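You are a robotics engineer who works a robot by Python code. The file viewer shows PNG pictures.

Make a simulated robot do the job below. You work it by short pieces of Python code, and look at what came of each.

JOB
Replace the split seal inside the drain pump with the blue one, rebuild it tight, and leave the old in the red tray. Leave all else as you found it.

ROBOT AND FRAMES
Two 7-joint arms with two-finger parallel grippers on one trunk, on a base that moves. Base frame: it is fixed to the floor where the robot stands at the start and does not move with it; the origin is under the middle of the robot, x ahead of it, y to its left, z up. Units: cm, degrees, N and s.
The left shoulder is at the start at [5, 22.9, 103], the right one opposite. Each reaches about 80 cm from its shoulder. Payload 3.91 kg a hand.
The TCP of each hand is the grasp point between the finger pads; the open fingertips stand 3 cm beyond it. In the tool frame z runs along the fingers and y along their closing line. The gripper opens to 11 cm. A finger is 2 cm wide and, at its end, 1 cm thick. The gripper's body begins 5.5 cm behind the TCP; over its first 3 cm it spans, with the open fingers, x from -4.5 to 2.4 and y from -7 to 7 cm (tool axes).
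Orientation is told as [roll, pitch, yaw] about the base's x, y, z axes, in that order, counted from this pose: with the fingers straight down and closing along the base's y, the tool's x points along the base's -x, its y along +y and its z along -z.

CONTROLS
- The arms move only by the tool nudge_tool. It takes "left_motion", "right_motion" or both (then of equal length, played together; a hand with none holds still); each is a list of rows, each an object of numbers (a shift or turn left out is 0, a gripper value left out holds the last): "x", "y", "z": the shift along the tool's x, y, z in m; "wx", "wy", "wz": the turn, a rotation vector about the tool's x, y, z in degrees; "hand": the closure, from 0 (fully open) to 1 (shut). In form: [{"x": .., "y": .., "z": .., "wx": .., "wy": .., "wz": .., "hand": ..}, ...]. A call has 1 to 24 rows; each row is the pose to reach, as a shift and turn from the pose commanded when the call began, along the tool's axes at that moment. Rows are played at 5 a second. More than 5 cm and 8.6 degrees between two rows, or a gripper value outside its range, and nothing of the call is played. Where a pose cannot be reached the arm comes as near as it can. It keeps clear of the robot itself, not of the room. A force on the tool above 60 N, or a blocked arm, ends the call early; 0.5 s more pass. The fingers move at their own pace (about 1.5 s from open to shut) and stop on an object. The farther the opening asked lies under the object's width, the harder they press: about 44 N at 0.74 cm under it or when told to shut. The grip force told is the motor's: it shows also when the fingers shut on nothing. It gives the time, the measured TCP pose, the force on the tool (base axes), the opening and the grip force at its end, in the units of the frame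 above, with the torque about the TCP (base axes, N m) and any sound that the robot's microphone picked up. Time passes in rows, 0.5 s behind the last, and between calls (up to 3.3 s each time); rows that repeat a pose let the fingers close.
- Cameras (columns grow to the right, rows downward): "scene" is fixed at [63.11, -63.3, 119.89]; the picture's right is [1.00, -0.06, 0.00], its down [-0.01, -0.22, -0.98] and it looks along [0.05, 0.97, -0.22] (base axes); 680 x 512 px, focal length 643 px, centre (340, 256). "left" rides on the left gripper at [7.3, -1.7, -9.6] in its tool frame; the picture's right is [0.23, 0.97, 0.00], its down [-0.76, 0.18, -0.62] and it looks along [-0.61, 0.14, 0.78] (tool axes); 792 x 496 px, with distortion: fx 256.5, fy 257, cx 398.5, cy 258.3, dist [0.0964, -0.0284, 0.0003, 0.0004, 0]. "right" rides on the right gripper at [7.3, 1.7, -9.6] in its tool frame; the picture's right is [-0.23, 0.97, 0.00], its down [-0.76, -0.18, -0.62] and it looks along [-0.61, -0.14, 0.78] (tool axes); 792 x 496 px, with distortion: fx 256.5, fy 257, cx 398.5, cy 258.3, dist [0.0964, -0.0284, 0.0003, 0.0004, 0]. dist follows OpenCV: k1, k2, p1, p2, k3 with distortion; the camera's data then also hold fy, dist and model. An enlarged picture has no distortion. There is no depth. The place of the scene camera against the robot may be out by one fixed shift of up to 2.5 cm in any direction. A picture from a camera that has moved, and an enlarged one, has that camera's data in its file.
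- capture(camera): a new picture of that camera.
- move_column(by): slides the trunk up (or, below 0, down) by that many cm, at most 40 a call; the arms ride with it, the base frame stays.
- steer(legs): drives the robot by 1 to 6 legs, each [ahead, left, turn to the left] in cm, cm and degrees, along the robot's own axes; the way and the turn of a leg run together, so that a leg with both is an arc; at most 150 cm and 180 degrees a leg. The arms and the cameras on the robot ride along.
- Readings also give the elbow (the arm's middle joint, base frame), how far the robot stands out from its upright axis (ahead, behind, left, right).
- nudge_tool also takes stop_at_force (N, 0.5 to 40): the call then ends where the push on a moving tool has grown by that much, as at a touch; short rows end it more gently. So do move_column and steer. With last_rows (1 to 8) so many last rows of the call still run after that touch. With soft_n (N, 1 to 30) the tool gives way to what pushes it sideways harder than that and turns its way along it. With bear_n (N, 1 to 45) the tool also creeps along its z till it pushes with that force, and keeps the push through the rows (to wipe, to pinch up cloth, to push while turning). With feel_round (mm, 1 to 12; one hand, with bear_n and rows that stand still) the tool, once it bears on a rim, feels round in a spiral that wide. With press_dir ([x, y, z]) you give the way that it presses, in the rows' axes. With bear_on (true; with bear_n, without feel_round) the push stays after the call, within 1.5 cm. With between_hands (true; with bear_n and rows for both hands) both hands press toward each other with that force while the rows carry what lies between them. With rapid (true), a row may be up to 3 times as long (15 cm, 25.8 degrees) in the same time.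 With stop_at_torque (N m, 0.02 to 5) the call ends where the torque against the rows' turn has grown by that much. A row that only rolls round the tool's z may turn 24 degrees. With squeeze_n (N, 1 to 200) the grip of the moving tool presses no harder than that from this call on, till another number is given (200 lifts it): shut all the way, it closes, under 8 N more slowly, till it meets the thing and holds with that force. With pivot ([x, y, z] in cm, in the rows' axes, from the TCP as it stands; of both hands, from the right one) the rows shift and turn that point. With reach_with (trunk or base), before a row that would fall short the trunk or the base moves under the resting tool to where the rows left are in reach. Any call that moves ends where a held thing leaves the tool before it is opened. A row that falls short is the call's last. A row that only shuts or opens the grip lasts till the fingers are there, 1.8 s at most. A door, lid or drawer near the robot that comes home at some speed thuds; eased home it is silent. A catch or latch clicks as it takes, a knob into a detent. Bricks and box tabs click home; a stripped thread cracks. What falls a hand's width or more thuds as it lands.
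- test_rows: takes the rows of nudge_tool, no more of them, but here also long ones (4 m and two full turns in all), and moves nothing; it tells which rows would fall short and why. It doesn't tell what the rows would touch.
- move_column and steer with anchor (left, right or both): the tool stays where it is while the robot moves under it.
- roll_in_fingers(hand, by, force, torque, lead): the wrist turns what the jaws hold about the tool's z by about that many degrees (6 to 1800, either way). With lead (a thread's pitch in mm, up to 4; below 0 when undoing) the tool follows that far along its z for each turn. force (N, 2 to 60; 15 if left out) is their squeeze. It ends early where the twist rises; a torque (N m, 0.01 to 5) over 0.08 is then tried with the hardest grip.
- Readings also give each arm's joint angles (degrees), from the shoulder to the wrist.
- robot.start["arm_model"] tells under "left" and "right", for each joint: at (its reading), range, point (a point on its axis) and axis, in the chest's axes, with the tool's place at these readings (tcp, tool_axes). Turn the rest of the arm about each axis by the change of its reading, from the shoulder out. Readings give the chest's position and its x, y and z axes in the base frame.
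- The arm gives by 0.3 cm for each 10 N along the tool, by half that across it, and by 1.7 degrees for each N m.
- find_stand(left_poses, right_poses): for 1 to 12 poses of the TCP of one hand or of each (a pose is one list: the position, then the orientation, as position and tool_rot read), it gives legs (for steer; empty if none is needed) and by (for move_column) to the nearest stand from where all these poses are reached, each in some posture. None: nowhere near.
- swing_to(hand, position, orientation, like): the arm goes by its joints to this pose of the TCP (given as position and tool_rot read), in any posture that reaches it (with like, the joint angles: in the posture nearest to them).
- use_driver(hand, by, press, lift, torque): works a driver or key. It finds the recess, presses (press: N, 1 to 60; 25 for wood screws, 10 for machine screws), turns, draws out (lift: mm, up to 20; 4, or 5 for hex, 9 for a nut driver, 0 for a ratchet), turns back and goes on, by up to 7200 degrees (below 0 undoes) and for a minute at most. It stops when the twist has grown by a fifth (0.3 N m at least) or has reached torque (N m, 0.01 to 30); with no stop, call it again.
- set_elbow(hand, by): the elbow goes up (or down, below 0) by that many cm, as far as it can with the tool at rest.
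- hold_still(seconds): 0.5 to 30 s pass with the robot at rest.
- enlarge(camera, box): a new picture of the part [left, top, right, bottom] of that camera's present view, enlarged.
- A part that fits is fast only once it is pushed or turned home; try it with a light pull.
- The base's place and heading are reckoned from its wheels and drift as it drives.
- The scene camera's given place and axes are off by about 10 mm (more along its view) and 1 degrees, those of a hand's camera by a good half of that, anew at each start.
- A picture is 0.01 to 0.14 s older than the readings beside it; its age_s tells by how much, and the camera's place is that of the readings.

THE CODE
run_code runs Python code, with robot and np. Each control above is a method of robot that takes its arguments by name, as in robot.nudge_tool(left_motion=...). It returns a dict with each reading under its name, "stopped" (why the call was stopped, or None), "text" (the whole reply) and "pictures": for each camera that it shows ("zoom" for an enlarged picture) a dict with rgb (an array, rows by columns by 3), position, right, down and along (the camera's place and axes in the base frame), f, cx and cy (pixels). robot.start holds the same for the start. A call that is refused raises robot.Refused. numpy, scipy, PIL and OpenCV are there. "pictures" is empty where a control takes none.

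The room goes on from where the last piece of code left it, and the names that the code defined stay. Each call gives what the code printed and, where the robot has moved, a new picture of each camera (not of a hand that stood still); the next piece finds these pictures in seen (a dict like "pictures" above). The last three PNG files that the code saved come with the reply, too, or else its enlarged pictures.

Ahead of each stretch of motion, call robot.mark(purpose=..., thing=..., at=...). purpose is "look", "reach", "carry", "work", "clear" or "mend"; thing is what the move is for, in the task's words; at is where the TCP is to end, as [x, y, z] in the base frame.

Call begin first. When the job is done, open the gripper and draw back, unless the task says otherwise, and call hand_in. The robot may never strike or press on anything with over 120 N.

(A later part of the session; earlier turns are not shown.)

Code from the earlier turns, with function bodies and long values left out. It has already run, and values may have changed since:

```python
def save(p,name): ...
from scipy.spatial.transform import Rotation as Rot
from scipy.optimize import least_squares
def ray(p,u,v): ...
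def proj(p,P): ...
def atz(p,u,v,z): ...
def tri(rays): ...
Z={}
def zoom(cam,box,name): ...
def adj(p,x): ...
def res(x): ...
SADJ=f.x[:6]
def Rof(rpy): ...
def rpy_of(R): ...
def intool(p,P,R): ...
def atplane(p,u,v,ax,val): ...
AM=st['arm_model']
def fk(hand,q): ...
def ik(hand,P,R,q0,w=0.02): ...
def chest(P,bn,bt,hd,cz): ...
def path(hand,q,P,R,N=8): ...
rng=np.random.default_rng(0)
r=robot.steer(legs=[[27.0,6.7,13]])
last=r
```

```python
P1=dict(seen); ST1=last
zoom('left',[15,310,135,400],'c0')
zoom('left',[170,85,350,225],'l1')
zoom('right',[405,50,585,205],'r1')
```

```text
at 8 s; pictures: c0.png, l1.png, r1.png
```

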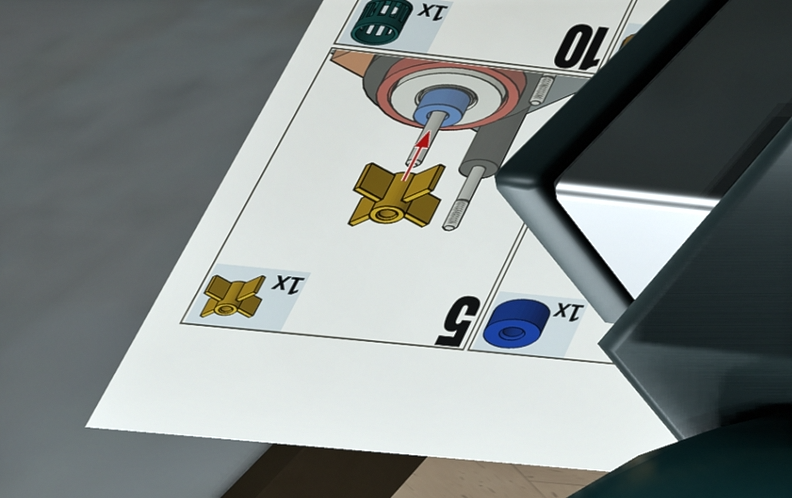

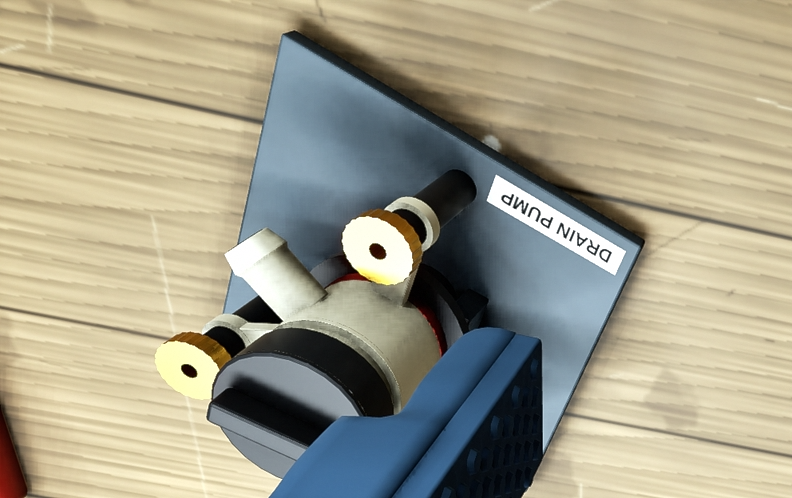

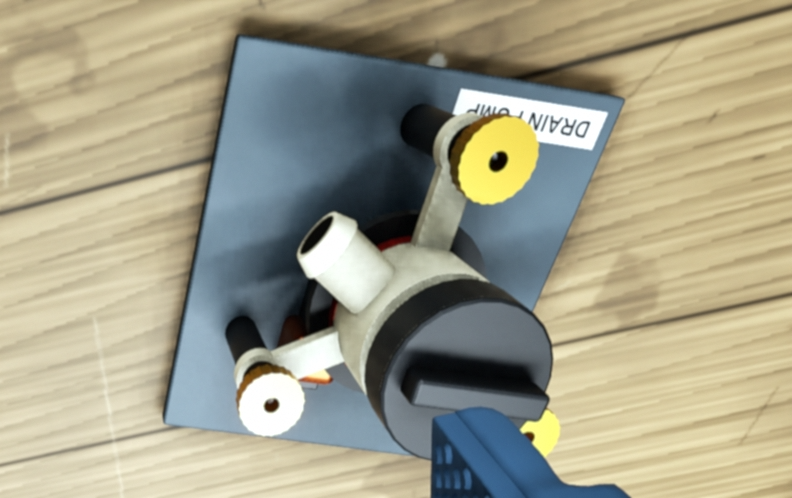

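```python
for h in('left','right'):
  for s,pp in((robot.start,robot.start['pictures']),(ST1,P1)):
    q=intool(pp[h],np.array(s[h+'_position']),Rof(s[h+'_tool_rot'])); print(h,q['position'],q['right'],q['down'],q['along'])
    C=np.array(s['chest axes']); p,Rm,_=fk(h,s[h+'_joint angles']); print('  fk-read',np.array(s['chest position'])+C.T@p-s[h+'_position'])
l1,r1=Z['l1'],Z['r1']
print(tri([ray(l1,377,250.5),ray(r1,498.5,160.5)]))
print(tri([ray(l1,189,371),ray(r1,271,405)]))
print(tri([ray(l1,283,34),ray(r1,238,37)]))
print(tri([ray(l1,643,243),ray(r1,624,99)]))
print(tri([ray(l1,615,276),ray(r1,594,150)]))
print(tri([ray(l1,491,143),ray(r1,437,60)]))
print(tri([ray(P1['left'],420,216.5),ray(P1['right'],705,106.5)]))
```

```text
left [ 7.05  -1.964 -9.594] [ 0.226  0.974 -0.003] [-0.762  0.174 -0.624] [-0.608  0.143  0.781]
  fk-read [ 0.038 -0.183  0.028]
left [ 7.135 -1.864 -9.543] [0.225 0.974 0.001] [-0.762  0.177 -0.623] [-0.608  0.139  0.782]
  fk-read [ 0.057 -0.084 -0.058]
right [ 7.567  1.763 -9.48 ] [-0.228  0.974 -0.002] [-0.76  -0.18  -0.625] [-0.609 -0.141  0.781]
  fk-read [-0.169 -0.059 -0.23 ]
right [ 7.479  1.661 -9.68 ] [-0.225  0.974 -0.   ] [-0.763 -0.177 -0.622] [-0.606 -0.14   0.783]
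  fk-read [-0.014 -0.039 -0.017]
(array([64.26 , 24.325, 96.645]), [0.138, 0.138])
(array([72.991, 17.455, 96.561]), [0.253, 0.253])
(array([60.996, 16.302, 87.315]), [0.156, 0.156])
(array([63.408, 33.073, 86.812]), [0.014, 0.014])
(array([65.309, 32.245, 87.294]), [0.084, 0.084])
(array([62.044, 25.053, 86.067]), [0.158, 0.158])
(array([67.591, 53.217, 87.052]), [0.011, 0.011])
at 8 s; pictures: none, as the robot has not moved
```

```python
CMD={h:[np.array(ST1[h+'_position']),Rof([0,0,11.75]),0.0] for h in('left','right')}
LOG=[]
def Ry(yaw): return Rof([0,0,yaw])
def g_of(w): return float(np.clip(1-w/11,0,1))
def yaw_of(R): return rpy_of(R)[2]
def mkrows(h,poses):
    Pc,Rc,_=CMD[h]; rows=[]
    for P,R,g in poses:
        d=Rc.T@(np.array(P)-Pc)/100; w=Rot.from_matrix(Rc.T@R).as_rotvec(degrees=True)
        row=dict(x=float(d[0]),y=float(d[1]),z=float(d[2]),wx=float(w[0]),wy=float(w[1]),wz=float(w[2]))
        if g is not None: row['hand']=float(g)
        rows.append(row)
    return rows
def brief(r,h='left'):
    print(f"t={r['clock']} {h} pos={r[h+'_position']} rot={r[h+'_tool_rot']} F={r[h+'_contact_force']} M={r[h+'_moment']} w={r[h+'_gripper_width']} gf={r[h+'_finger_force']} q={r[h+'_joint angles']} chest={r['chest position'][2]} stop={r['stopped']}")
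    known=('clock','left_','right_','trunk travel','robot x','stands out','chest ','stops so far')
    for ln in r['text'].split('\n'):
        if ln and not ln.startswith(known): print('   >',ln)
def sync(r,h):
    CMD[h][0]=np.array(r[h+'_position']); CMD[h][1]=Rof(r[h+'_tool_rot'])
def play(left=None,right=None,quiet=False,**kw):
    global last
    a={}
    if left is not None: a['left_motion']=mkrows('left',left)
    if right is not None: a['right_motion']=mkrows('right',right)
    r=robot.nudge_tool(**a,**kw); last=r
    for h,ps in(('left',left),('right',right)):
        if ps is None: continue
        if r['stopped'] or 'bear_n' in kw or 'soft_n' in kw: sync(r,h)
        else: CMD[h][0]=np.array(ps[-1][0],float); CMD[h][1]=ps[-1][1]
        gs=[p[2] for p in ps if p[2] is not None]
        if gs: CMD[h][2]=gs[-1]
        LOG.append((h,CMD[h][0].copy(),CMD[h][1].copy(),{k:v for k,v in r.items() if k!='pictures'},{k:v for k,v in r['pictures'].get(h,{}).items() if k!='rgb'}))
        if not quiet: brief(r,h); print('   cmd',CMD[h][0],rpy_of(CMD[h][1]))
    return r
def dense(pts,rad):
    pts=[np.array(p,float) for p in pts]; out=[pts[0]]
    for i in range(1,len(pts)-1):
        a,b,c=pts[i-1],pts[i],pts[i+1]; la,lc=np.linalg.norm(b-a),np.linalg.norm(c-b)
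        ra=min(rad,la*(0.5 if i>1 else 0.8)); rc=min(rad,lc*(0.5 if i<len(pts)-2 else 0.8))
        s=b+(a-b)/la*ra; e=b+(c-b)/lc*rc
        out+=[(1-t)**2*s+2*t*(1-t)*b+t*t*e for t in np.linspace(0,1,15)]
    out.append(pts[-1]); out=np.array(out)
    s=np.r_[0,np.cumsum(np.linalg.norm(np.diff(out,axis=0),axis=1))]
    return out,s
def plan(h,pts,yaw=None,w=None,rad=3,step=4.0,turn=(0,1),grip=(0,1),N=None,dyaw=None,R1=None):
    """smooth rows from the commanded pose through pts; yaw and opening change on the way"""
    P0,Ra,g0=CMD[h]; D,s=dense([P0]+list(pts),rad); Ltot=s[-1]
    y0=yaw_of(Ra)
    if dyaw is None: dyaw=0 if yaw is None else (yaw-y0+180)%360-180
    Rb=Ry(y0+dyaw) if R1 is None else R1
    tilt=Rot.from_matrix((Rot.from_euler('z',dyaw,degrees=True).as_matrix()@Ra).T@Rb).as_rotvec()
    def make(N):
        u=np.arange(1,N+1)/N; a=min(0.3,2.0/N+0.05)
        f=np.where(u<a,u*u/(2*a),np.where(u>1-a,1-a-(1-u)**2/(2*a),u-a/2))/(1-a); ps=[]
        for ui,fi in zip(u,f):
            P=np.array([np.interp(fi*Ltot,s,D[:,k]) for k in range(3)])
            ft=np.clip((fi-turn[0])/(turn[1]-turn[0]),0,1)
            R=Rot.from_euler('z',dyaw*ft,degrees=True).as_matrix()@Ra@Rot.from_rotvec(tilt*ft).as_matrix()
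            g=None if w is None else g0+(g_of(w)-g0)*np.clip((fi-grip[0])/(grip[1]-grip[0]),0,1)
            ps.append((P,R,g))
        return ps
    if N: return make(N)
    for n in range(2,60):
        ps=make(n); al=[(P0,Ra,0)]+ps
        if all(np.linalg.norm(a[0]-b[0])<=step and np.degrees(Rot.from_matrix(a[1].T@b[1]).magnitude())<=8.3 for a,b in zip(al,al[1:])): return ps
def go(h,pts,kw={},**k):
    ps=plan(h,pts,**k)
    for i in range(0,len(ps),24): r=play(**{h:ps[i:i+24]},**kw)
    return r
def tochest(P,R,r=None):
    r=r or last; C=np.array(r['chest axes']); return C@(np.array(P)-r['chest position']),C@R
def fromchest(p,r=None):
    r=r or last; return np.array(r['chest axes']).T@p+r['chest position']
Pc,Rc=tochest([64.3,24.3,108],Ry(-9))
qh,e=ik('left',Pc,Rc,np.array([100,32,-85,108,-85,100,-124.])); print(qh,e)
q0=np.array(last['left_joint angles'])
for u in np.linspace(0,1,11):
    p,Rm,pts=fk('left',q0+(qh-q0)*u); print(fromchest(p),(np.array(last['chest axes']).T@Rm)[:,2],fromchest(pts[3]))
ps=plan('right',[[65.5,-8,121.5]],yaw=30); print(len(ps)); print(robot.test_rows(right_motion=mkrows('right',ps))['text'])
```

```text
[ 101.047   27.228  -81.299  101.548  -77.391  101.323 -124.382] 4.262296958027642e-06
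[ 51.437  40.816 125.852] [-0.001  0.001 -1.   ] [ 25.616  54.01  136.979]
[ 49.671  47.562 125.255] [ 0.093 -0.105 -0.99 ] [ 21.04   57.142 132.886]
[ 48.39   52.417 122.603] [ 0.166 -0.224 -0.96 ] [ 18.432  59.699 127.569]
[ 48.567  54.864 118.647] [ 0.206 -0.347 -0.915] [ 18.148  61.603 121.812]
[ 50.496  54.681 114.487] [ 0.206 -0.46  -0.864] [ 20.209  62.765 116.475]
[ 53.753  51.979 111.113] [ 0.162 -0.543 -0.824] [ 24.296  63.088 112.357]
[ 57.45   47.204 109.045] [ 0.085 -0.576 -0.813] [ 29.799  62.476 110.066]
[ 60.657  41.097 108.211] [ 0.    -0.542 -0.84 ] [ 35.923  60.86  109.918]
[ 62.793  34.604 108.103] [-0.061 -0.432 -0.9  ] [ 41.813  58.209 111.901]
[ 63.844  28.72  108.129] [-0.067 -0.246 -0.967] [ 46.691  54.548 115.684]
[ 64.302  24.301 108.   ] [ 0. -0. -1.] [ 49.968  49.968 120.683]
7
every row is in reach
at 8 s; pictures: scene
```

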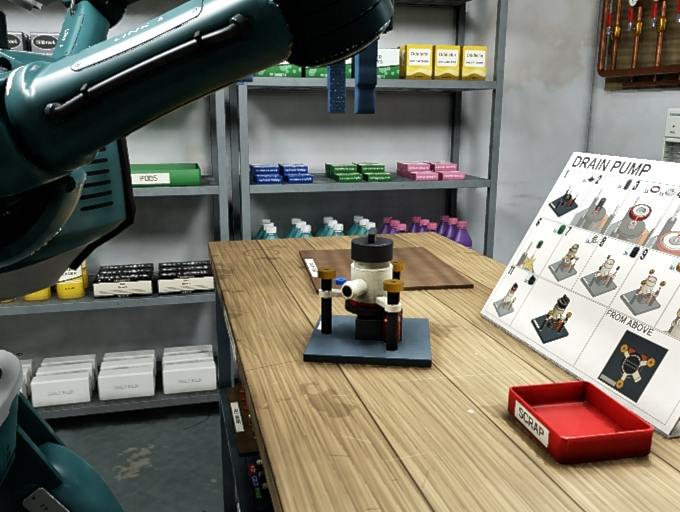

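```python
robot.mark(purpose="clear", thing="room above the drain pump", at=[65.5,-8,121.5])
r=play(right=ps)
robot.mark(purpose="reach", thing="near thumb nut of the drain pump", at=[64.3,24.3,108])
r=robot.swing_to(hand='left',position=[64.3,24.3,108],orientation=[0,0,-9],like=[92,28,-86,102,-86,95,-123]); last=r
CMD['left']=[np.array([64.3,24.3,108.]),Ry(-9),0.0]; brief(r)
```

```text
t=10.2 right pos=[65.42, -8.03, 121.41] rot=[-0.1, -0.1, 29.9] F=[-0.4, -0.1, 0.1] M=[-0.04, 0.0, -0.01] w=11.0 gf=0.0 q=[132.6, 53.6, -94.3, 104.6, -56.4, 111.8, -141.5] chest=114.91 stop=None
   > right joints allow a turn about the tool's z of: [280.0, -30.0]
   cmd [ 65.5  -8.  121.5] [ 0.  0. 30.]
Traceback (most recent call last):
  File "code17", line 5, in <module>
    r=robot.swing_to(hand='left',position=[64.3,24.3,108],orientation=[0,0,-9],like=[92,28,-86,102,-86,95,-123]); last=r
Refused: it found no way there; nothing moved
at 10 s; pictures: scene, right
```

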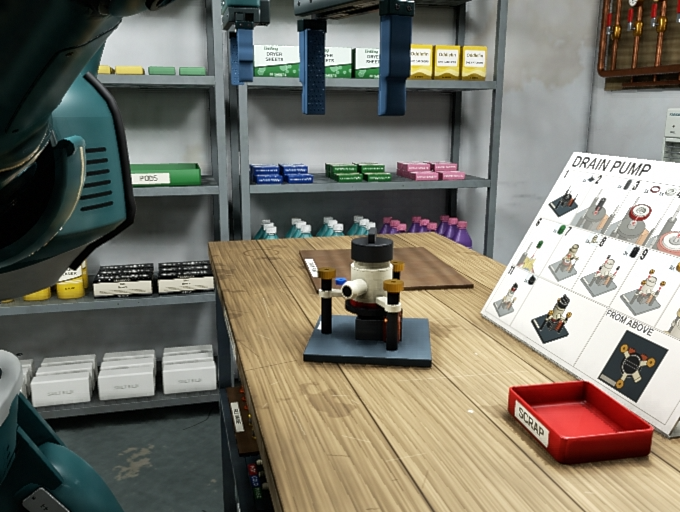

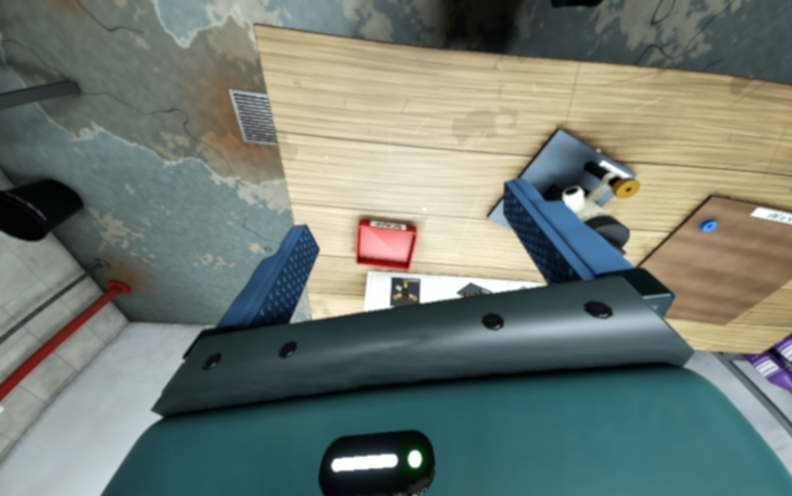

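```python
def test(h,poses): return robot.test_rows(**{h+'_motion':mkrows(h,poses)})['text']
ps=plan('left',[[64.3,24.3,108]],yaw=-9); print(len(ps)); print(test('left',ps))
print(test('left',ps+[([64.3,24.3,98.5],Ry(-9),None),([64.3,24.3,98.5],Ry(36),None),([64.3,24.3,98.5],Ry(-54),None),([64.3,24.3,108],Ry(-9),None),([73,17.5,108],Ry(0),None),([73,17.5,98.5],Ry(70),None),([73,17.5,98.5],Ry(150),None)]))
print(last['text'])
```

```text
10
left hand would fall short: row 8, 9, 10 (row 8: joint 1, 2 at its end (1 is at the shoulder); short by 1.6 cm and 1.0 degrees; another posture of the arm reaches the last pose; with reach_with the robot looks for a place from which the rows are in reach)
left hand would fall short: row 8, 9, 10, 11, 12, 13, 14, 15, 16, 17 (row 8: joint 1, 2 at its end (1 is at the shoulder); short by 1.6 cm and 1.0 degrees; another posture of the arm reaches the last pose; with reach_with the robot looks for a place from which the rows are in reach)
clock: 10.2
left_position: [51.39, 40.92, 125.9]
left_tool_rot: [0.1, 0.0, 11.8]
left_contact_force: [0.7, 0.3, 0.4]
left_moment: [0.0, -0.02, -0.01]
left_gripper_width: 11.0
left_finger_force: 0.0
left_joint angles: [-8.8, 134.0, 44.4, 103.8, -39.0, 102.3, -138.8]
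left_elbow: [25.59, 54.02, 136.99]
right_position: [65.42, -8.03, 121.41]
right_tool_rot: [-0.1, -0.1, 29.9]
right_contact_force: [-0.4, -0.1, 0.1]
right_moment: [-0.04, 0.0, -0.01]
right_gripper_width: 11.0
right_finger_force: 0.0
right_joint angles: [132.6, 53.6, -94.3, 104.6, -56.4, 111.8, -141.5]
right_elbow: [53.94, -32.92, 128.27]
right joints allow a turn about the tool's z of: [280.0, -30.0]
trunk travel left (down, up): [-36.9, 13.4]
robot x, y, heading: [25.05, 8.89, 11.8]
stands out: [41.1, 29.5, 51.7, 53.0]
chest position: [24.94, 8.71, 114.91]
chest axes: [[0.9792, 0.2031, -0.0001], [-0.2031, 0.9792, -0.0001], [0.0, 0.0001, 1.0]]
stops so far: 1
at 10 s; pictures: scene
```

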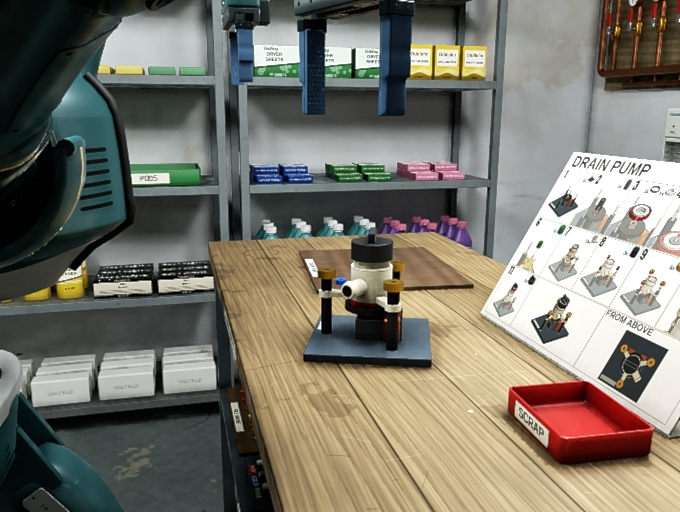

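```python
q0=np.array(last['left_joint angles']); cand=[]
for z in (110,114):
  Pc,Rc=tochest([64.3,24.3,z],Ry(-9)); q=np.array([92,28,-86,102,-86,95,-123.])
  for j1 in (95,105,115,125,135):
    q=q.copy(); q[2]-=(j1-q[0]); q[0]=j1; q,e=ik('left',Pc,Rc,q)
    pa,pb=fk('left',q0)[0],fk('left',q)[0]; us=np.linspace(0,1,21)
    F=[fk('left',q0+(q-q0)*u) for u in us]
    dev=max(np.linalg.norm(f[0]-(pa+(pb-pa)*u)) for f,u in zip(F,us)); tl=max(np.degrees(np.arccos(-f[1][2,2])) for f in F)
    print(z,q.round(0),round(e,3),round(dev,1),round(tl,0),round(min(f[0][2] for f in F)+114.9,1)); cand.append((dev,z,q))
```

```text
code19:9: RuntimeWarning: invalid value encountered in arccos
  dev=max(np.linalg.norm(f[0]-(pa+(pb-pa)*u)) for f,u in zip(F,us)); tl=max(np.degrees(np.arccos(-f[1][2,2])) for f in F)
110 [ 104.   27.  -81.  100.  -75.  103. -125.] 0.0 21.8 nan 109.6
110 [ 104.   27.  -82.  100.  -74.  102. -125.] 0.0 21.8 nan 109.7
110 [ 111.   27.  -89.  100.  -70.   97. -127.] 0.0 21.1 nan 110.0
110 [ 119.   27. -100.  100.  -64.   90. -130.] 0.0 20.2 nan 110.0
110 [ 127.   25. -110.  100.  -57.   82. -134.] 0.0 19.3 nan 110.0
114 [ 107.   25.  -79.   96.  -72.  106. -126.] 0.0 22.2 nan 112.2
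114 [ 106.   25.  -77.   96.  -73.  108. -125.] 0.0 22.3 nan 112.0
114 [ 111.   26.  -83.   96.  -69.  103. -127.] 0.0 21.8 nan 112.6
114 [ 119.   26.  -93.   96.  -63.   97. -130.] 0.0 21.0 nan 113.5
114 [ 128.   25. -104.   96.  -56.   90. -134.] 0.0 20.0 nan 114.0
at 10 s; pictures: none, as the robot has not moved
```

```python
robot.mark(purpose="reach", thing="near thumb nut of the drain pump", at=[64.3,24.3,108])
for like in ([127,25,-113,101,-57,80,-134],[135,22,-124,101,-49,72,-139]):
    try:
        r=robot.swing_to(hand='left',position=[64.3,24.3,108],orientation=[0,0,-9],like=like); last=r
        CMD['left']=[np.array([64.3,24.3,108.]),Ry(-9),0.0]; brief(r); break
    except robot.Refused as e: print(like,e)
```

```text
[127, 25, -113, 101, -57, 80, -134] it found no way there; nothing moved
[135, 22, -124, 101, -49, 72, -139] it found no way there; nothing moved
at 10 s; pictures: scene
```

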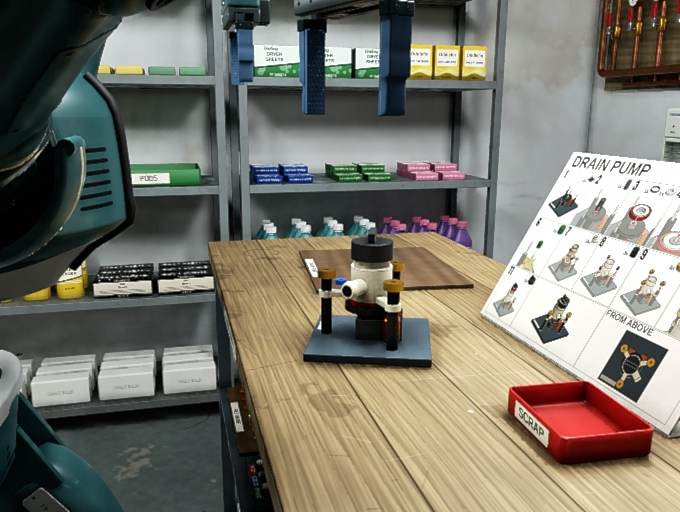

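```python
done=False
for P,yw in (([64.3,24.3,115],-9),([62,31,114],-5),([59,38,116],0),([56,44,118],5)):
    Pc,Rc=tochest(P,Ry(yw))
    for seed in ([100,30,-90,105,-80,92,-126],[125,30,-112,105,-57,80,-134]):
        q,e=ik('left',Pc,Rc,np.array(seed,float))
        robot.mark(purpose="reach", thing="near thumb nut of the drain pump", at=P)
        try:
            r=robot.swing_to(hand='left',position=P,orientation=[0,0,yw],like=[float(x) for x in q]); last=r
            CMD['left']=[np.array(P,float),Ry(yw),0.0]; brief(r); done=True; break
        except robot.Refused as e: print(P,q.round(0),e)
    if done: break
```

```text
[64.3, 24.3, 115] [ 112.   25.  -83.   95.  -68.  104. -127.] it found no way there; nothing moved
[64.3, 24.3, 115] [ 131.   24. -108.   95.  -53.   89. -136.] it found no way there; nothing moved
t=16.1 left pos=[62.07, 30.97, 114.01] rot=[0.1, -0.1, -4.9] F=[0.2, -0.5, 0.6] M=[0.02, 0.03, -0.01] w=11.0 gf=0.0 q=[115.5, 38.3, -88.3, 103.2, -66.3, 102.1, -128.8] chest=114.88 stop=None
at 16 s; pictures: scene, left
```

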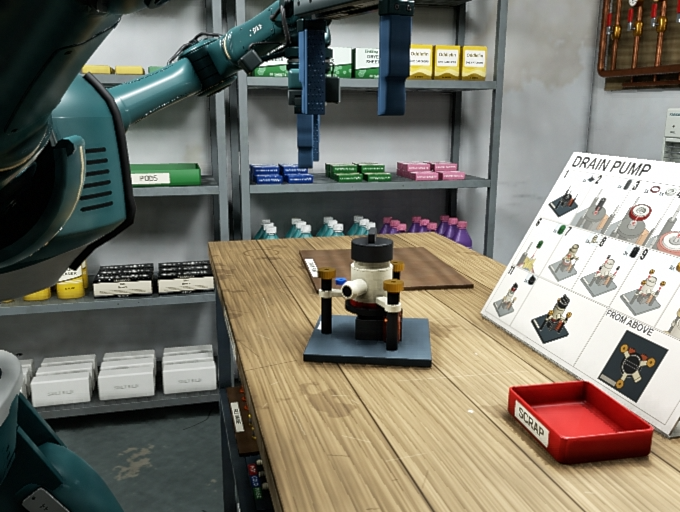

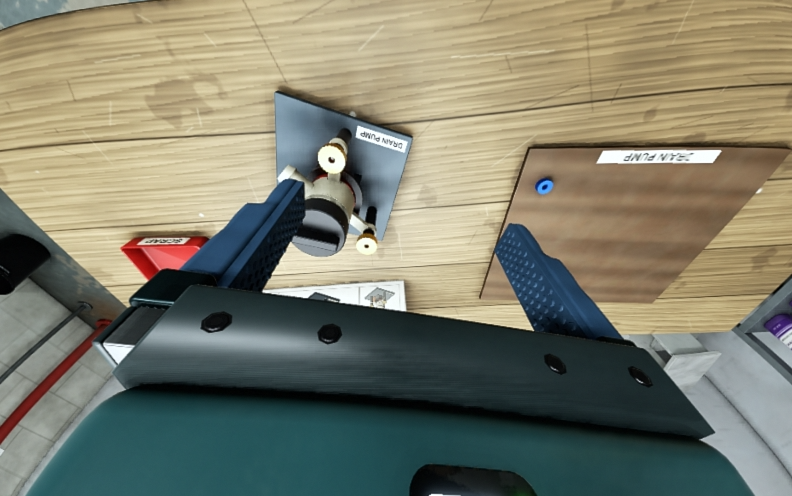

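```python
P2=dict(seen); ST2=last
zoom('left',[265,80,425,265],'l2')
zoom('left',[500,135,600,225],'l2s')
q=intool(P2['left'],CMD['left'][0],CMD['left'][1]); print(q['position'],q['right'],q['down'],q['along'])
zoom('scene',[270,90,350,180],'s2')
```

```text
[ 7.204 -1.755 -9.61 ] [ 0.23   0.973 -0.003] [-0.76   0.177 -0.625] [-0.608  0.146  0.781]
at 16 s; pictures: l2.png, l2s.png, s2.png
```

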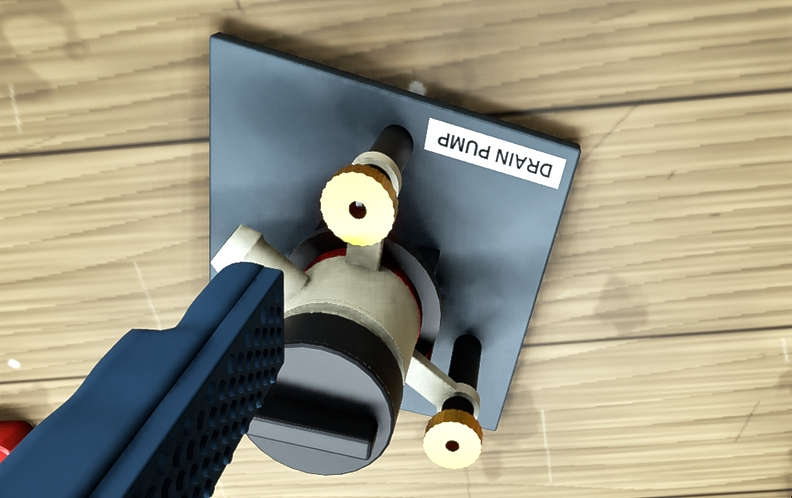

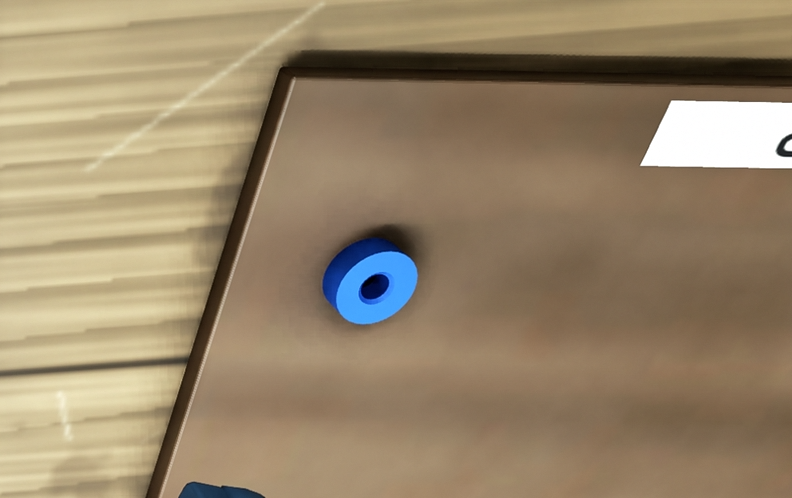

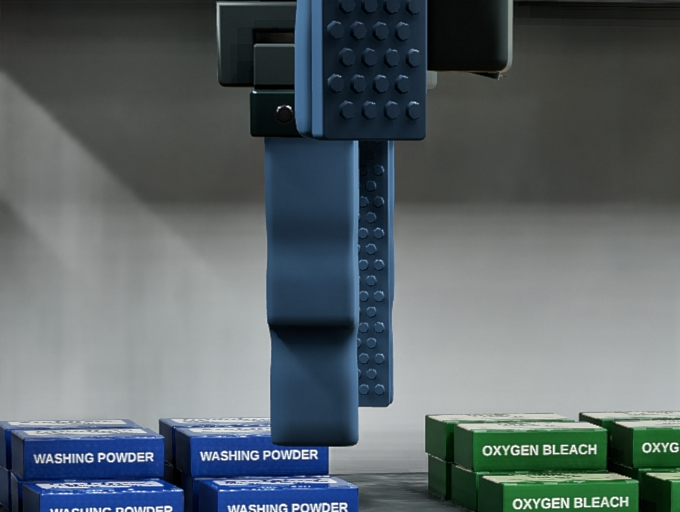

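```python
V={}  # view name -> (hand, commanded P, R)
V['l1']=('left',np.array([51.385,40.91,125.9]),Ry(11.75)); V['l2']=V['l2s']=('left',CMD['left'][0].copy(),CMD['left'][1].copy())
V['r1']=('right',np.array([66.6,9.84,121.54]),Ry(11.75))
robot.mark(purpose="reach", thing="near thumb nut of the drain pump", at=[64.3,24.3,101.6])
r=go('left',[[64.3,24.3,105.5],[64.3,24.3,101.6]],yaw=-9,w=4.4,step=3)
def hz(box,name,h='left'):
    p=zoom(h,box,name); V[name]=(h,CMD[h][0].copy(),CMD[h][1].copy()); return p
hz([310,120,490,300],'l3')
zoom('scene',[290,215,420,330],'s3')
```

```text
t=18.4 left pos=[64.35, 24.21, 101.64] rot=[0.1, 0.0, -8.9] F=[0.7, -0.4, -0.2] M=[-0.02, 0.0, -0.01] w=4.35 gf=0.0 q=[103.5, 28.1, -95.2, 104.8, -78.3, 88.2, -124.6] chest=114.87 stop=None
   > left joints allow a turn about the tool's z of: [40.0, -320.0]
   cmd [ 64.3  24.3 101.6] [ 0.  0. -9.]
at 18 s; pictures: scene, left, l3.png, s3.png
```

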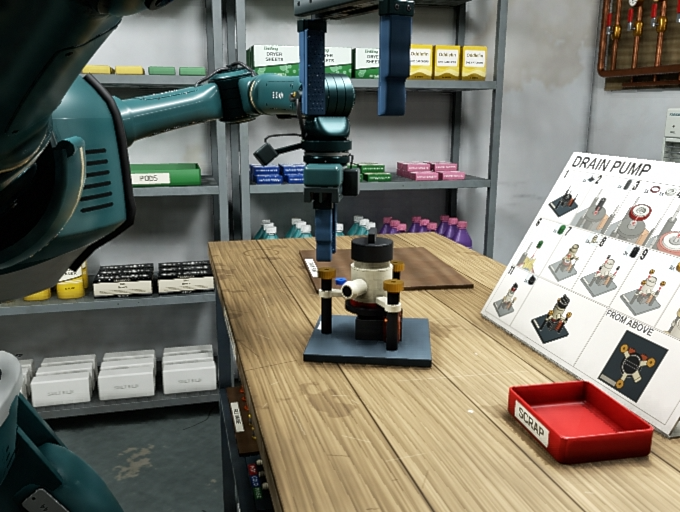

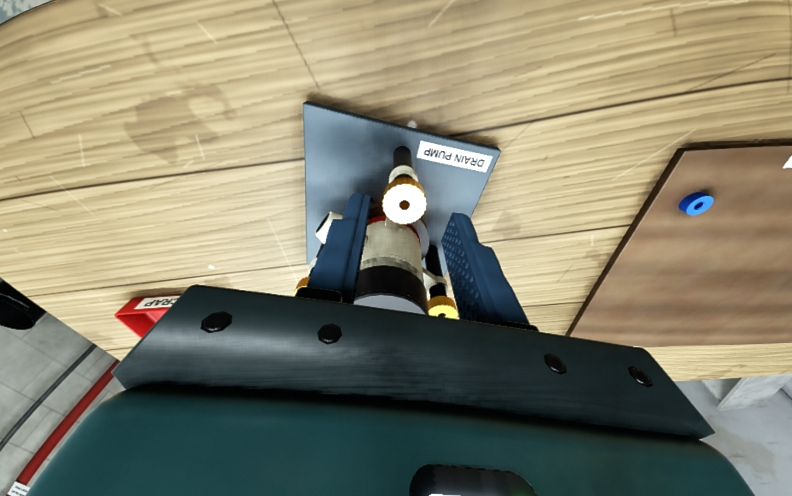

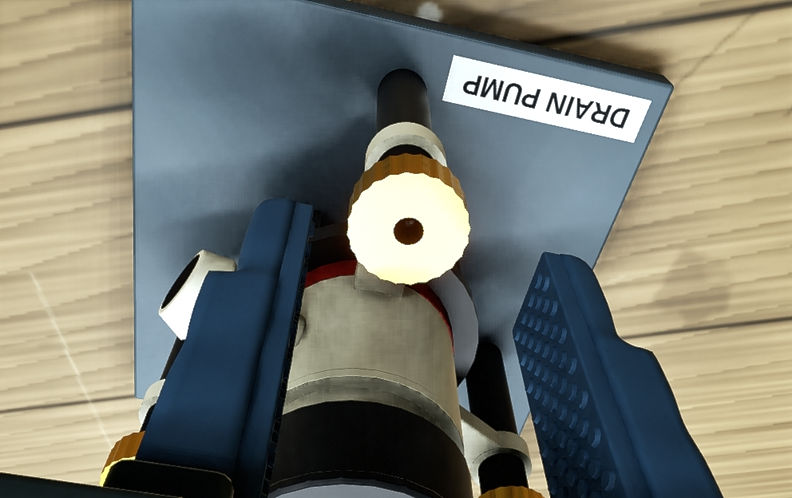

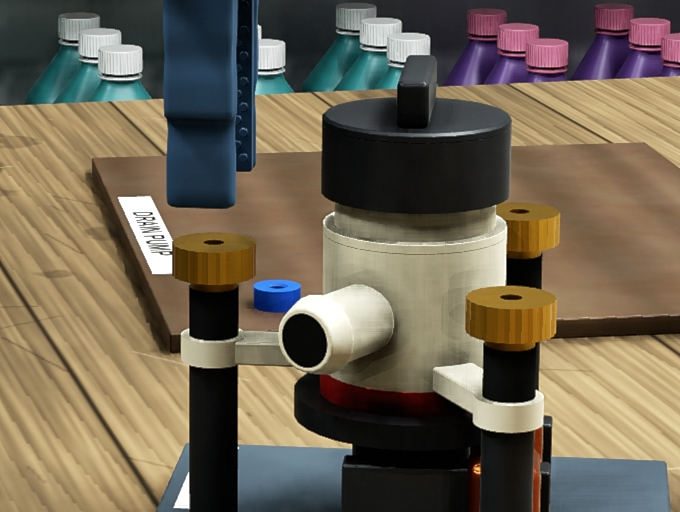

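```python
hz([340,170,480,258],'l3f')
zoom('scene',[305,235,355,285],'s3f')
hz([290,85,510,200],'l3p')
```

```text
at 18 s; pictures: l3f.png, s3f.png, l3p.png
```

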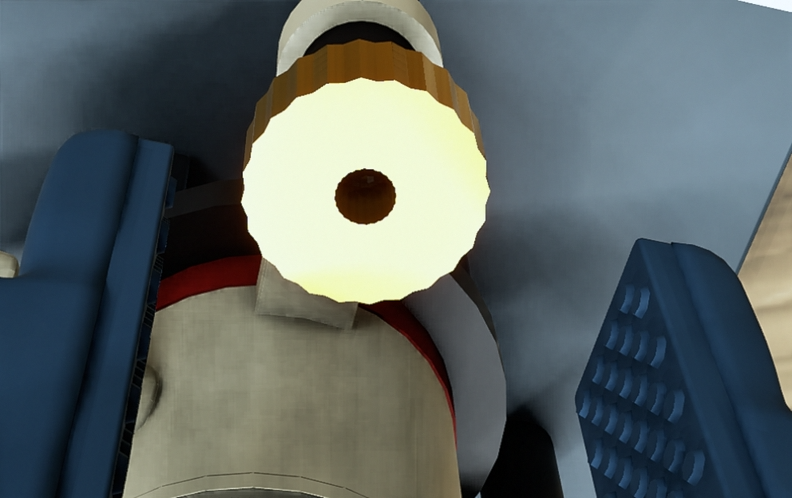

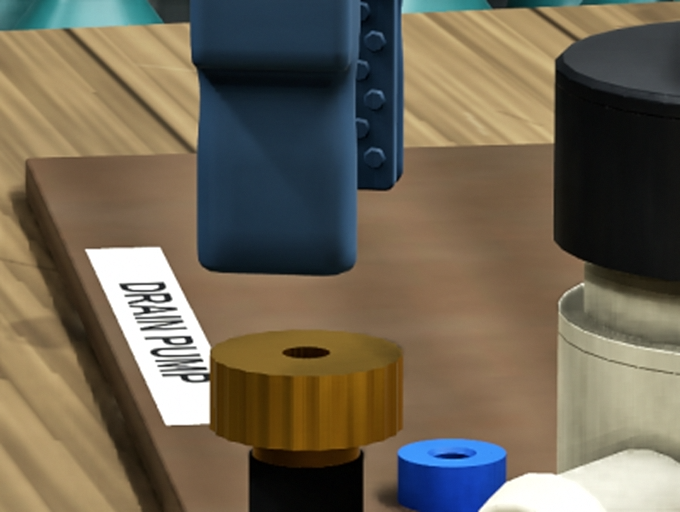

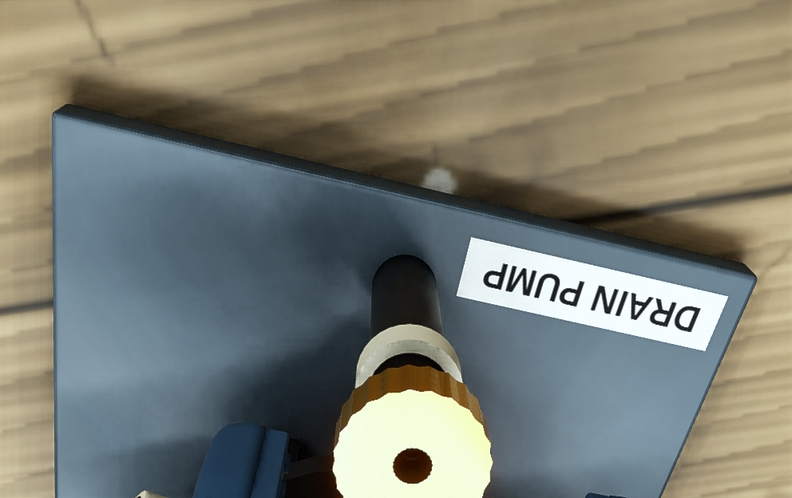

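```python
def nomcam(h):
    s=1 if h=='left' else -1
    r_=np.array([0.2283*s,0.9736,0]);a_=np.array([-0.6074,0.1423*s,0.7815]);r_/=np.linalg.norm(r_);a_-=r_*(a_@r_);a_/=np.linalg.norm(a_)
    return dict(position=np.array([7.3,-1.7*s,-9.6]),right=r_,along=a_,down=np.cross(a_,r_))
CAL={'left':np.zeros(6),'right':np.zeros(6),'scene':SADJ.copy()}
def toolcam(p,h,cal=None):
    q=dict(p); q.update(adj(nomcam(h),(cal or CAL)[h])); return q
def cam(name,cal=None,dv=None):
    cal=cal or CAL; p=Z[name]
    if name not in V: return adj(p,cal['scene'])
    h,P,R=V[name]
    if dv is not None: P=P+dv[:3]; R=Rot.from_rotvec(np.radians(dv[3:])).as_matrix()@R
    q=toolcam(p,h,cal); q['position']=P+R@q['position']
    for k in('right','down','along'): q[k]=R@q[k]
    return q
Z['L1']=P1['left'];V['L1']=V['l1'];Z['R1']=P1['right'];V['R1']=V['r1'];Z['L3']=seen['left'];V['L3']=V['l3']
OBS={'l1':dict(A=(377,250.5),B=(189,371),c2=(283,34),c1=(643,243),L1=(496,175),L2=(627,251),L3=(615,276),L4=(487,200),spot=(491,143)),
'l2':dict(A=(358,210),C=(451.5,446),c2=(211,38),c1=(580,151),c4=(497,430),L1=(430,118),L2=(566,160),L3=(558,189),L4=(425,149),spot=(417,88)),
'l3':dict(A=(408.5,231),c1=(673,86),L1=(453,55),L2=(652,101),L3=(633,143),L4=(443,100),spot=(430,11)),
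'l3f':dict(A=(365.5,196.5)),
'l3p':dict(c2=(53,114),c1=(756,278),L1=(471,237),L2=(727,296),L3=(705,351),L4=(457,295),spot=(439,180),A=(412.5,466)),
'r1':dict(A=(498.5,160.5),B=(271,405),c2=(238,37),c1=(624,99),c3=(164,422),L1=(460,89),L2=(607,112),L3=(594,150),spot=(437,60)),
's0':dict(A=(141,150),B=(369,194),C=(376,128),c1=(120,307),c2=(62,441),c3=(499,461),c4=(489,319),seal=(189,185)),
's3':dict(A=(214,242),B=(511,297),C=(520,211.5),seal=(278,287)),'s3f':dict(A=(306,352.5),seal=(452,454)),
'l2s':dict(seal=(377,287)),'L1':dict(seal=(420,216.5)),'R1':dict(seal=(705,106.5)),'L3':dict(seal=(697,205))}
# finger corners: (picture, side y, side x, opening, u, v)
FO=[('l3f',-1,1,4.38,173,146),('l3f',1,1,4.38,638,238),('l3f',1,-1,4.38,575,402),('fl',-1,1,11,571,79),('fl',-1,-1,11,574,187),('fr',1,1,11,206,47),('fr',1,-1,11,151,145)]
FS=[('s3f','l3',4.38,(277,274),(392,190)),('s2','l2',11,(314,446),(388,407))]
PT={}
def BA(verbose=True):
    global CAL,PT,DV,FP
    pn=sorted({k for o in OBS.values() for k in o})
    key=lambda n:(V[n][0],)+tuple(np.round(V[n][1],3))+(round(yaw_of(V[n][2]),2),)
    ks=sorted({key(n) for n in list(OBS)+[f[1] for f in FS] if n in V})
    for k in pn:
        if k not in PT: PT[k]=tri([ray(cam(n),*o[k]) for n,o in OBS.items() if k in o])[0]
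    def unpack(x):
        cal={'left':x[0:6],'right':x[6:12],'scene':x[12:18]}; fp=x[18:22]; o=22
        dv={k:x[o+6*i:o+6*i+6] for i,k in enumerate(ks)}; o+=6*len(ks)
        return cal,fp,dv,{k:x[o+3*i:o+3*i+3] for i,k in enumerate(pn)}
    def res(x,show=False):
        cal,fp,dv,pt=unpack(x); out=[]
        for n,o in OBS.items():
            c=cam(n,cal,dv[key(n)] if n in V else None); e=proj(c,np.array([pt[k] for k in o]))-np.array(list(o.values()))
            out+=list(e.ravel()/(1.2 if Z[n]['f']>300 else 0.8))
            if show: print(n,round(float(np.sqrt((e**2).mean())),1),end='; ')
        a,d,zt,th=fp
        for n,sy,sx,w,u,v in FO:
            e=proj(toolcam(Z[n],'left',cal),[sx*a,sy*(w/2+d),zt])[0]-[u,v]; out+=list(e/2)
            if show: print(n,e.round(1),end='; ')
        for n,vn,w,near,far in FS:
            _,P,R=V[vn]; dd=dv[key(vn)]; P=P+dd[:3]; R=Rot.from_rotvec(np.radians(dd[3:])).as_matrix()@R
            e=proj(cam(n,cal),np.array([P+R@[0,-(w/2+th),zt],P+R@[-a,w/2+d,zt]]))-np.array([near,far]); out+=list(e.ravel()/2)
            if show: print(n,e.round(1).ravel(),end='; ')
        for h in('left','right'): out+=list(cal[h][:3]/0.4)+list(cal[h][3:]/0.6)
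        out+=list(cal['scene'][:3]/2)+list(cal['scene'][3:]/1.0)
        out+=[(a-1)/0.1,(d-0.1)/0.15,(zt-3)/0.03,(th-1)/0.15]
        for k in ks: out+=list(dv[k][:3]/0.06)+list(dv[k][3:]/0.12)
        out+=[(pt['A'][2]-pt['B'][2])/0.03,(pt['A'][2]-pt['C'][2])/0.03]+[(pt['c1'][2]-pt[k][2])/0.05 for k in('c2','c3','c4')]+[(pt['L1'][2]-pt[k][2])/0.02 for k in('L2','L3','L4')]
        dAB,dAC,dBC=[np.linalg.norm(pt[i]-pt[j]) for i,j in('AB','AC','BC')]; out+=[(dAB-dAC)/0.05,(dAB-dBC)/0.05]
        return np.array(out)
    x0=np.concatenate([CAL['left'],CAL['right'],CAL['scene'],[1,.1,3,1],np.zeros(6*len(ks))]+[PT[k] for k in pn])
    f=least_squares(res,x0,loss='soft_l1'); CAL,FP,DV,pt=unpack(f.x); PT.update(pt); res(f.x,verbose)
    print('\ncost',f.cost,CAL,FP)
    if verbose:
        for k in pn: print(k,PT[k])
        for k in ks: print(np.array(k[1:]),DV[k])
BA()
print((PT['A']+PT['B']+PT['C'])/3, np.linalg.norm(PT['A']-PT['B'])/3**.5)
```

```text
l1 1.2; l2 0.5; l3 0.4; l3f 0.1; l3p 0.3; r1 0.6; s0 0.7; s3 0.4; s3f 0.2; l2s 0.2; L1 0.2; R1 0.3; L3 0.6; l3f [-0.  -0.1]; l3f [1.1 0.4]; l3f [ 0.7 -2.3]; fl [0.9 0.1]; fl [-1.4 10.9]; fr [-2.2  0.1]; fr [-1.4 -1.4]; s3f [-1.3  0.4  1.1 -1. ]; s2 [-0.3  0.2  1.2 -1.2]; 
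cost 25.773688212823014 {'left': array([-0.244, -0.474,  0.025, -0.347, -0.118,  0.834]), 'right': array([ 0.13 , -0.078, -0.321,  0.159, -0.051, -0.055]), 'scene': array([-1.26 , -0.83 , -0.727, -0.445, -0.197,  0.424])} [0.971 0.082 3.001 0.83 ]
A [64.322 24.12  96.823]
B [72.921 17.191 96.826]
C [74.636 28.078 96.808]
L1 [63.063 25.645 87.398]
L2 [64.061 32.16  87.396]
L3 [65.456 31.97  87.4  ]
L4 [64.422 25.459 87.399]
c1 [63.614 32.787 87.239]
c2 [61.074 16.118 87.264]
c3 [77.625 13.606 87.226]
c4 [80.297 30.278 87.244]
seal [67.803 52.671 87.641]
spot [62.137 24.871 86.124]
[ 51.385  40.91  125.9    11.75 ] [ 0.011 -0.031 -0.014 -0.067 -0.016 -0.08 ]
[ 62.  31. 114.  -5.] [-0.019  0.066 -0.006  0.061 -0.025 -0.029]
[ 64.3  24.3 101.6  -9. ] [ 0.01  -0.015  0.015  0.062  0.019  0.11 ]
[ 66.6    9.84 121.54  11.75] [-0.002 -0.002  0.006 -0.004 -0.002  0.003]
[70.626 23.13  96.819] 6.375560324148475
at 18 s; pictures: none, as the robot has not moved
```

```python
for nm,uv in dict(capTop=(416,117),finTop=(417,58),capBot=(416,190),housTop=(415,228),housBot=(415,362)).items():
    print(nm,atplane(cam('s3'),*uv,1,23.13))
for nm,uv in dict(nutTop=(214,242),nutBot=(214,276),spTop=(214,286),lugTop=(214,334),lugBot=(214,359)).items():
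    print(nm,atplane(cam('s3'),*uv,1,24.12))
ZN=98.65
robot.mark(purpose="reach", thing="near thumb nut of the drain pump", at=[64.32,24.12,ZN])
ps=plan('left',[[64.32,24.12,ZN]],w=3.6,N=4)
ps+=[(ps[-1][0],ps[-1][1],g_of(1.6))]*2
r=play(left=ps,squeeze_n=25)
zoom('scene',[290,215,420,330],'s4'); hz([340,170,480,258],'l4f')
```

```text
capTop [ 70.607  23.13  101.056]
finTop [ 70.61   23.13  102.928]
capBot [70.642 23.13  98.715]
housTop [70.629 23.13  97.486]
housBot [70.695 23.13  93.089]
nutTop [64.323 24.12  96.833]
nutBot [64.322 24.12  95.716]
spTop [64.321 24.12  95.386]
lugTop [64.32  24.12  93.795]
lugBot [64.319 24.12  92.961]
t=20.3 left pos=[64.13, 24.13, 98.57] rot=[-0.1, 0.2, -8.9] F=[-0.2, -3.5, 0.0] M=[0.03, -0.02, 0.01] w=2.63 gf=25.7 q=[100.4, 27.9, -97.1, 105.5, -81.6, 85.6, -123.9] chest=114.87 stop=None
   > left joints allow a turn about the tool's z of: [40.0, -320.0]
   cmd [64.32 24.12 98.65] [ 0.  0. -9.]
at 20 s; pictures: scene, left, s4.png, l4f.png
```

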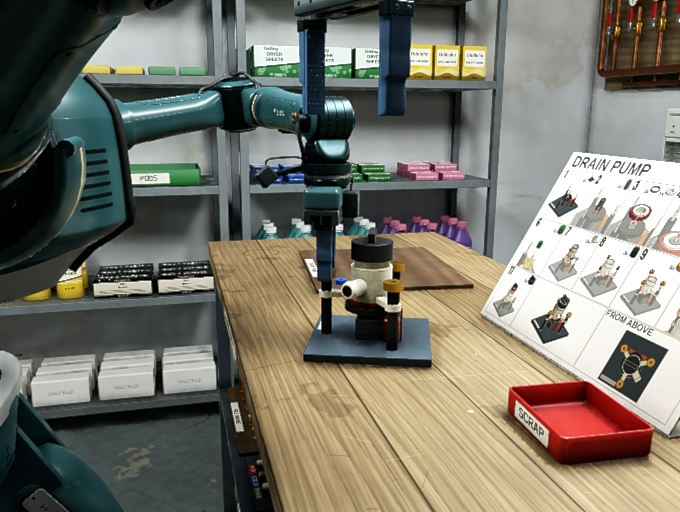

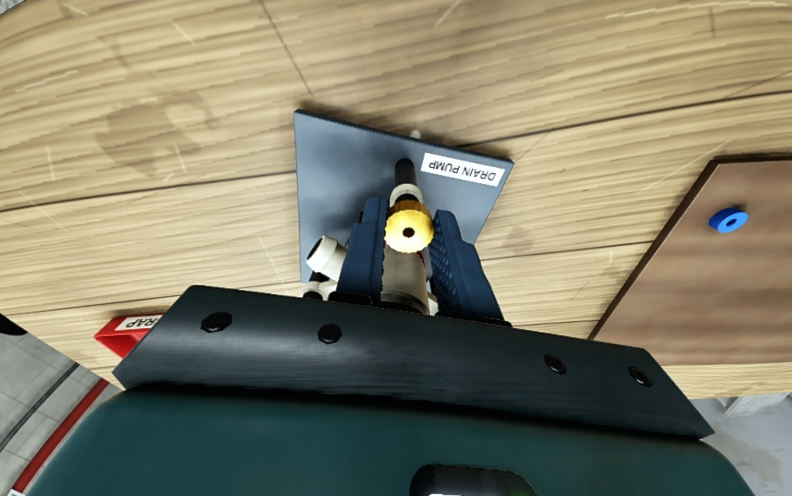

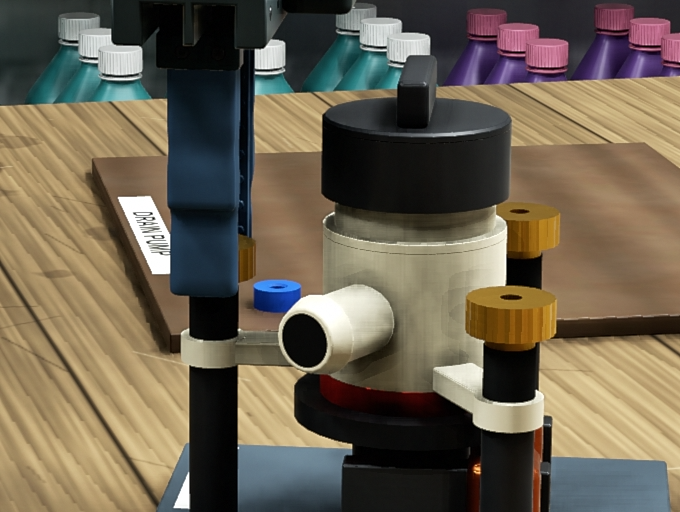

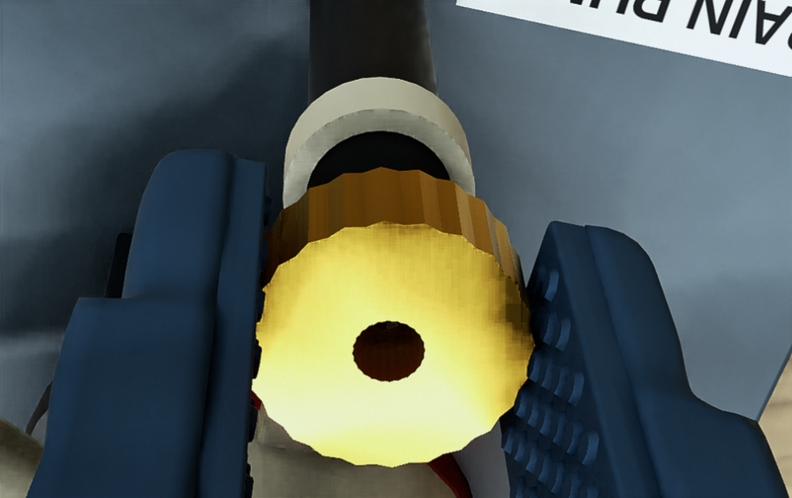

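```python
def tc(name,h='left'): return toolcam(Z[name],h)
print('nut in tool',atplane(tc('l4f'),389,351,2,1.83))
NA=np.array([64.32,24.07,ZN])
robot.mark(purpose="work", thing="near thumb nut of the drain pump", at=NA.tolist())
ps=[(NA+[0,0,0.1*a/360],Ry(-9+a),None) for a in (4,10,18,26)]
r=play(left=ps)
zoom('scene',[290,215,420,330],'s5'); hz([340,170,480,258],'l5f')
```

```text
nut in tool [-0.063 -0.008  1.83 ]
t=21.5 left pos=[64.13, 24.1, 98.58] rot=[0.0, 0.1, 16.7] F=[-0.5, -3.5, 0.3] M=[0.08, 0.05, -0.03] w=2.63 gf=26.0 q=[101.8, 27.7, -98.7, 105.5, -80.6, 84.2, -98.4] chest=114.9 stop=None
   > left joints allow a turn about the tool's z of: [70.0, -290.0]
   cmd [64.32  24.07  98.657] [ 0.  0. 17.]
at 21 s; pictures: scene, left, s5.png, l5f.png
```

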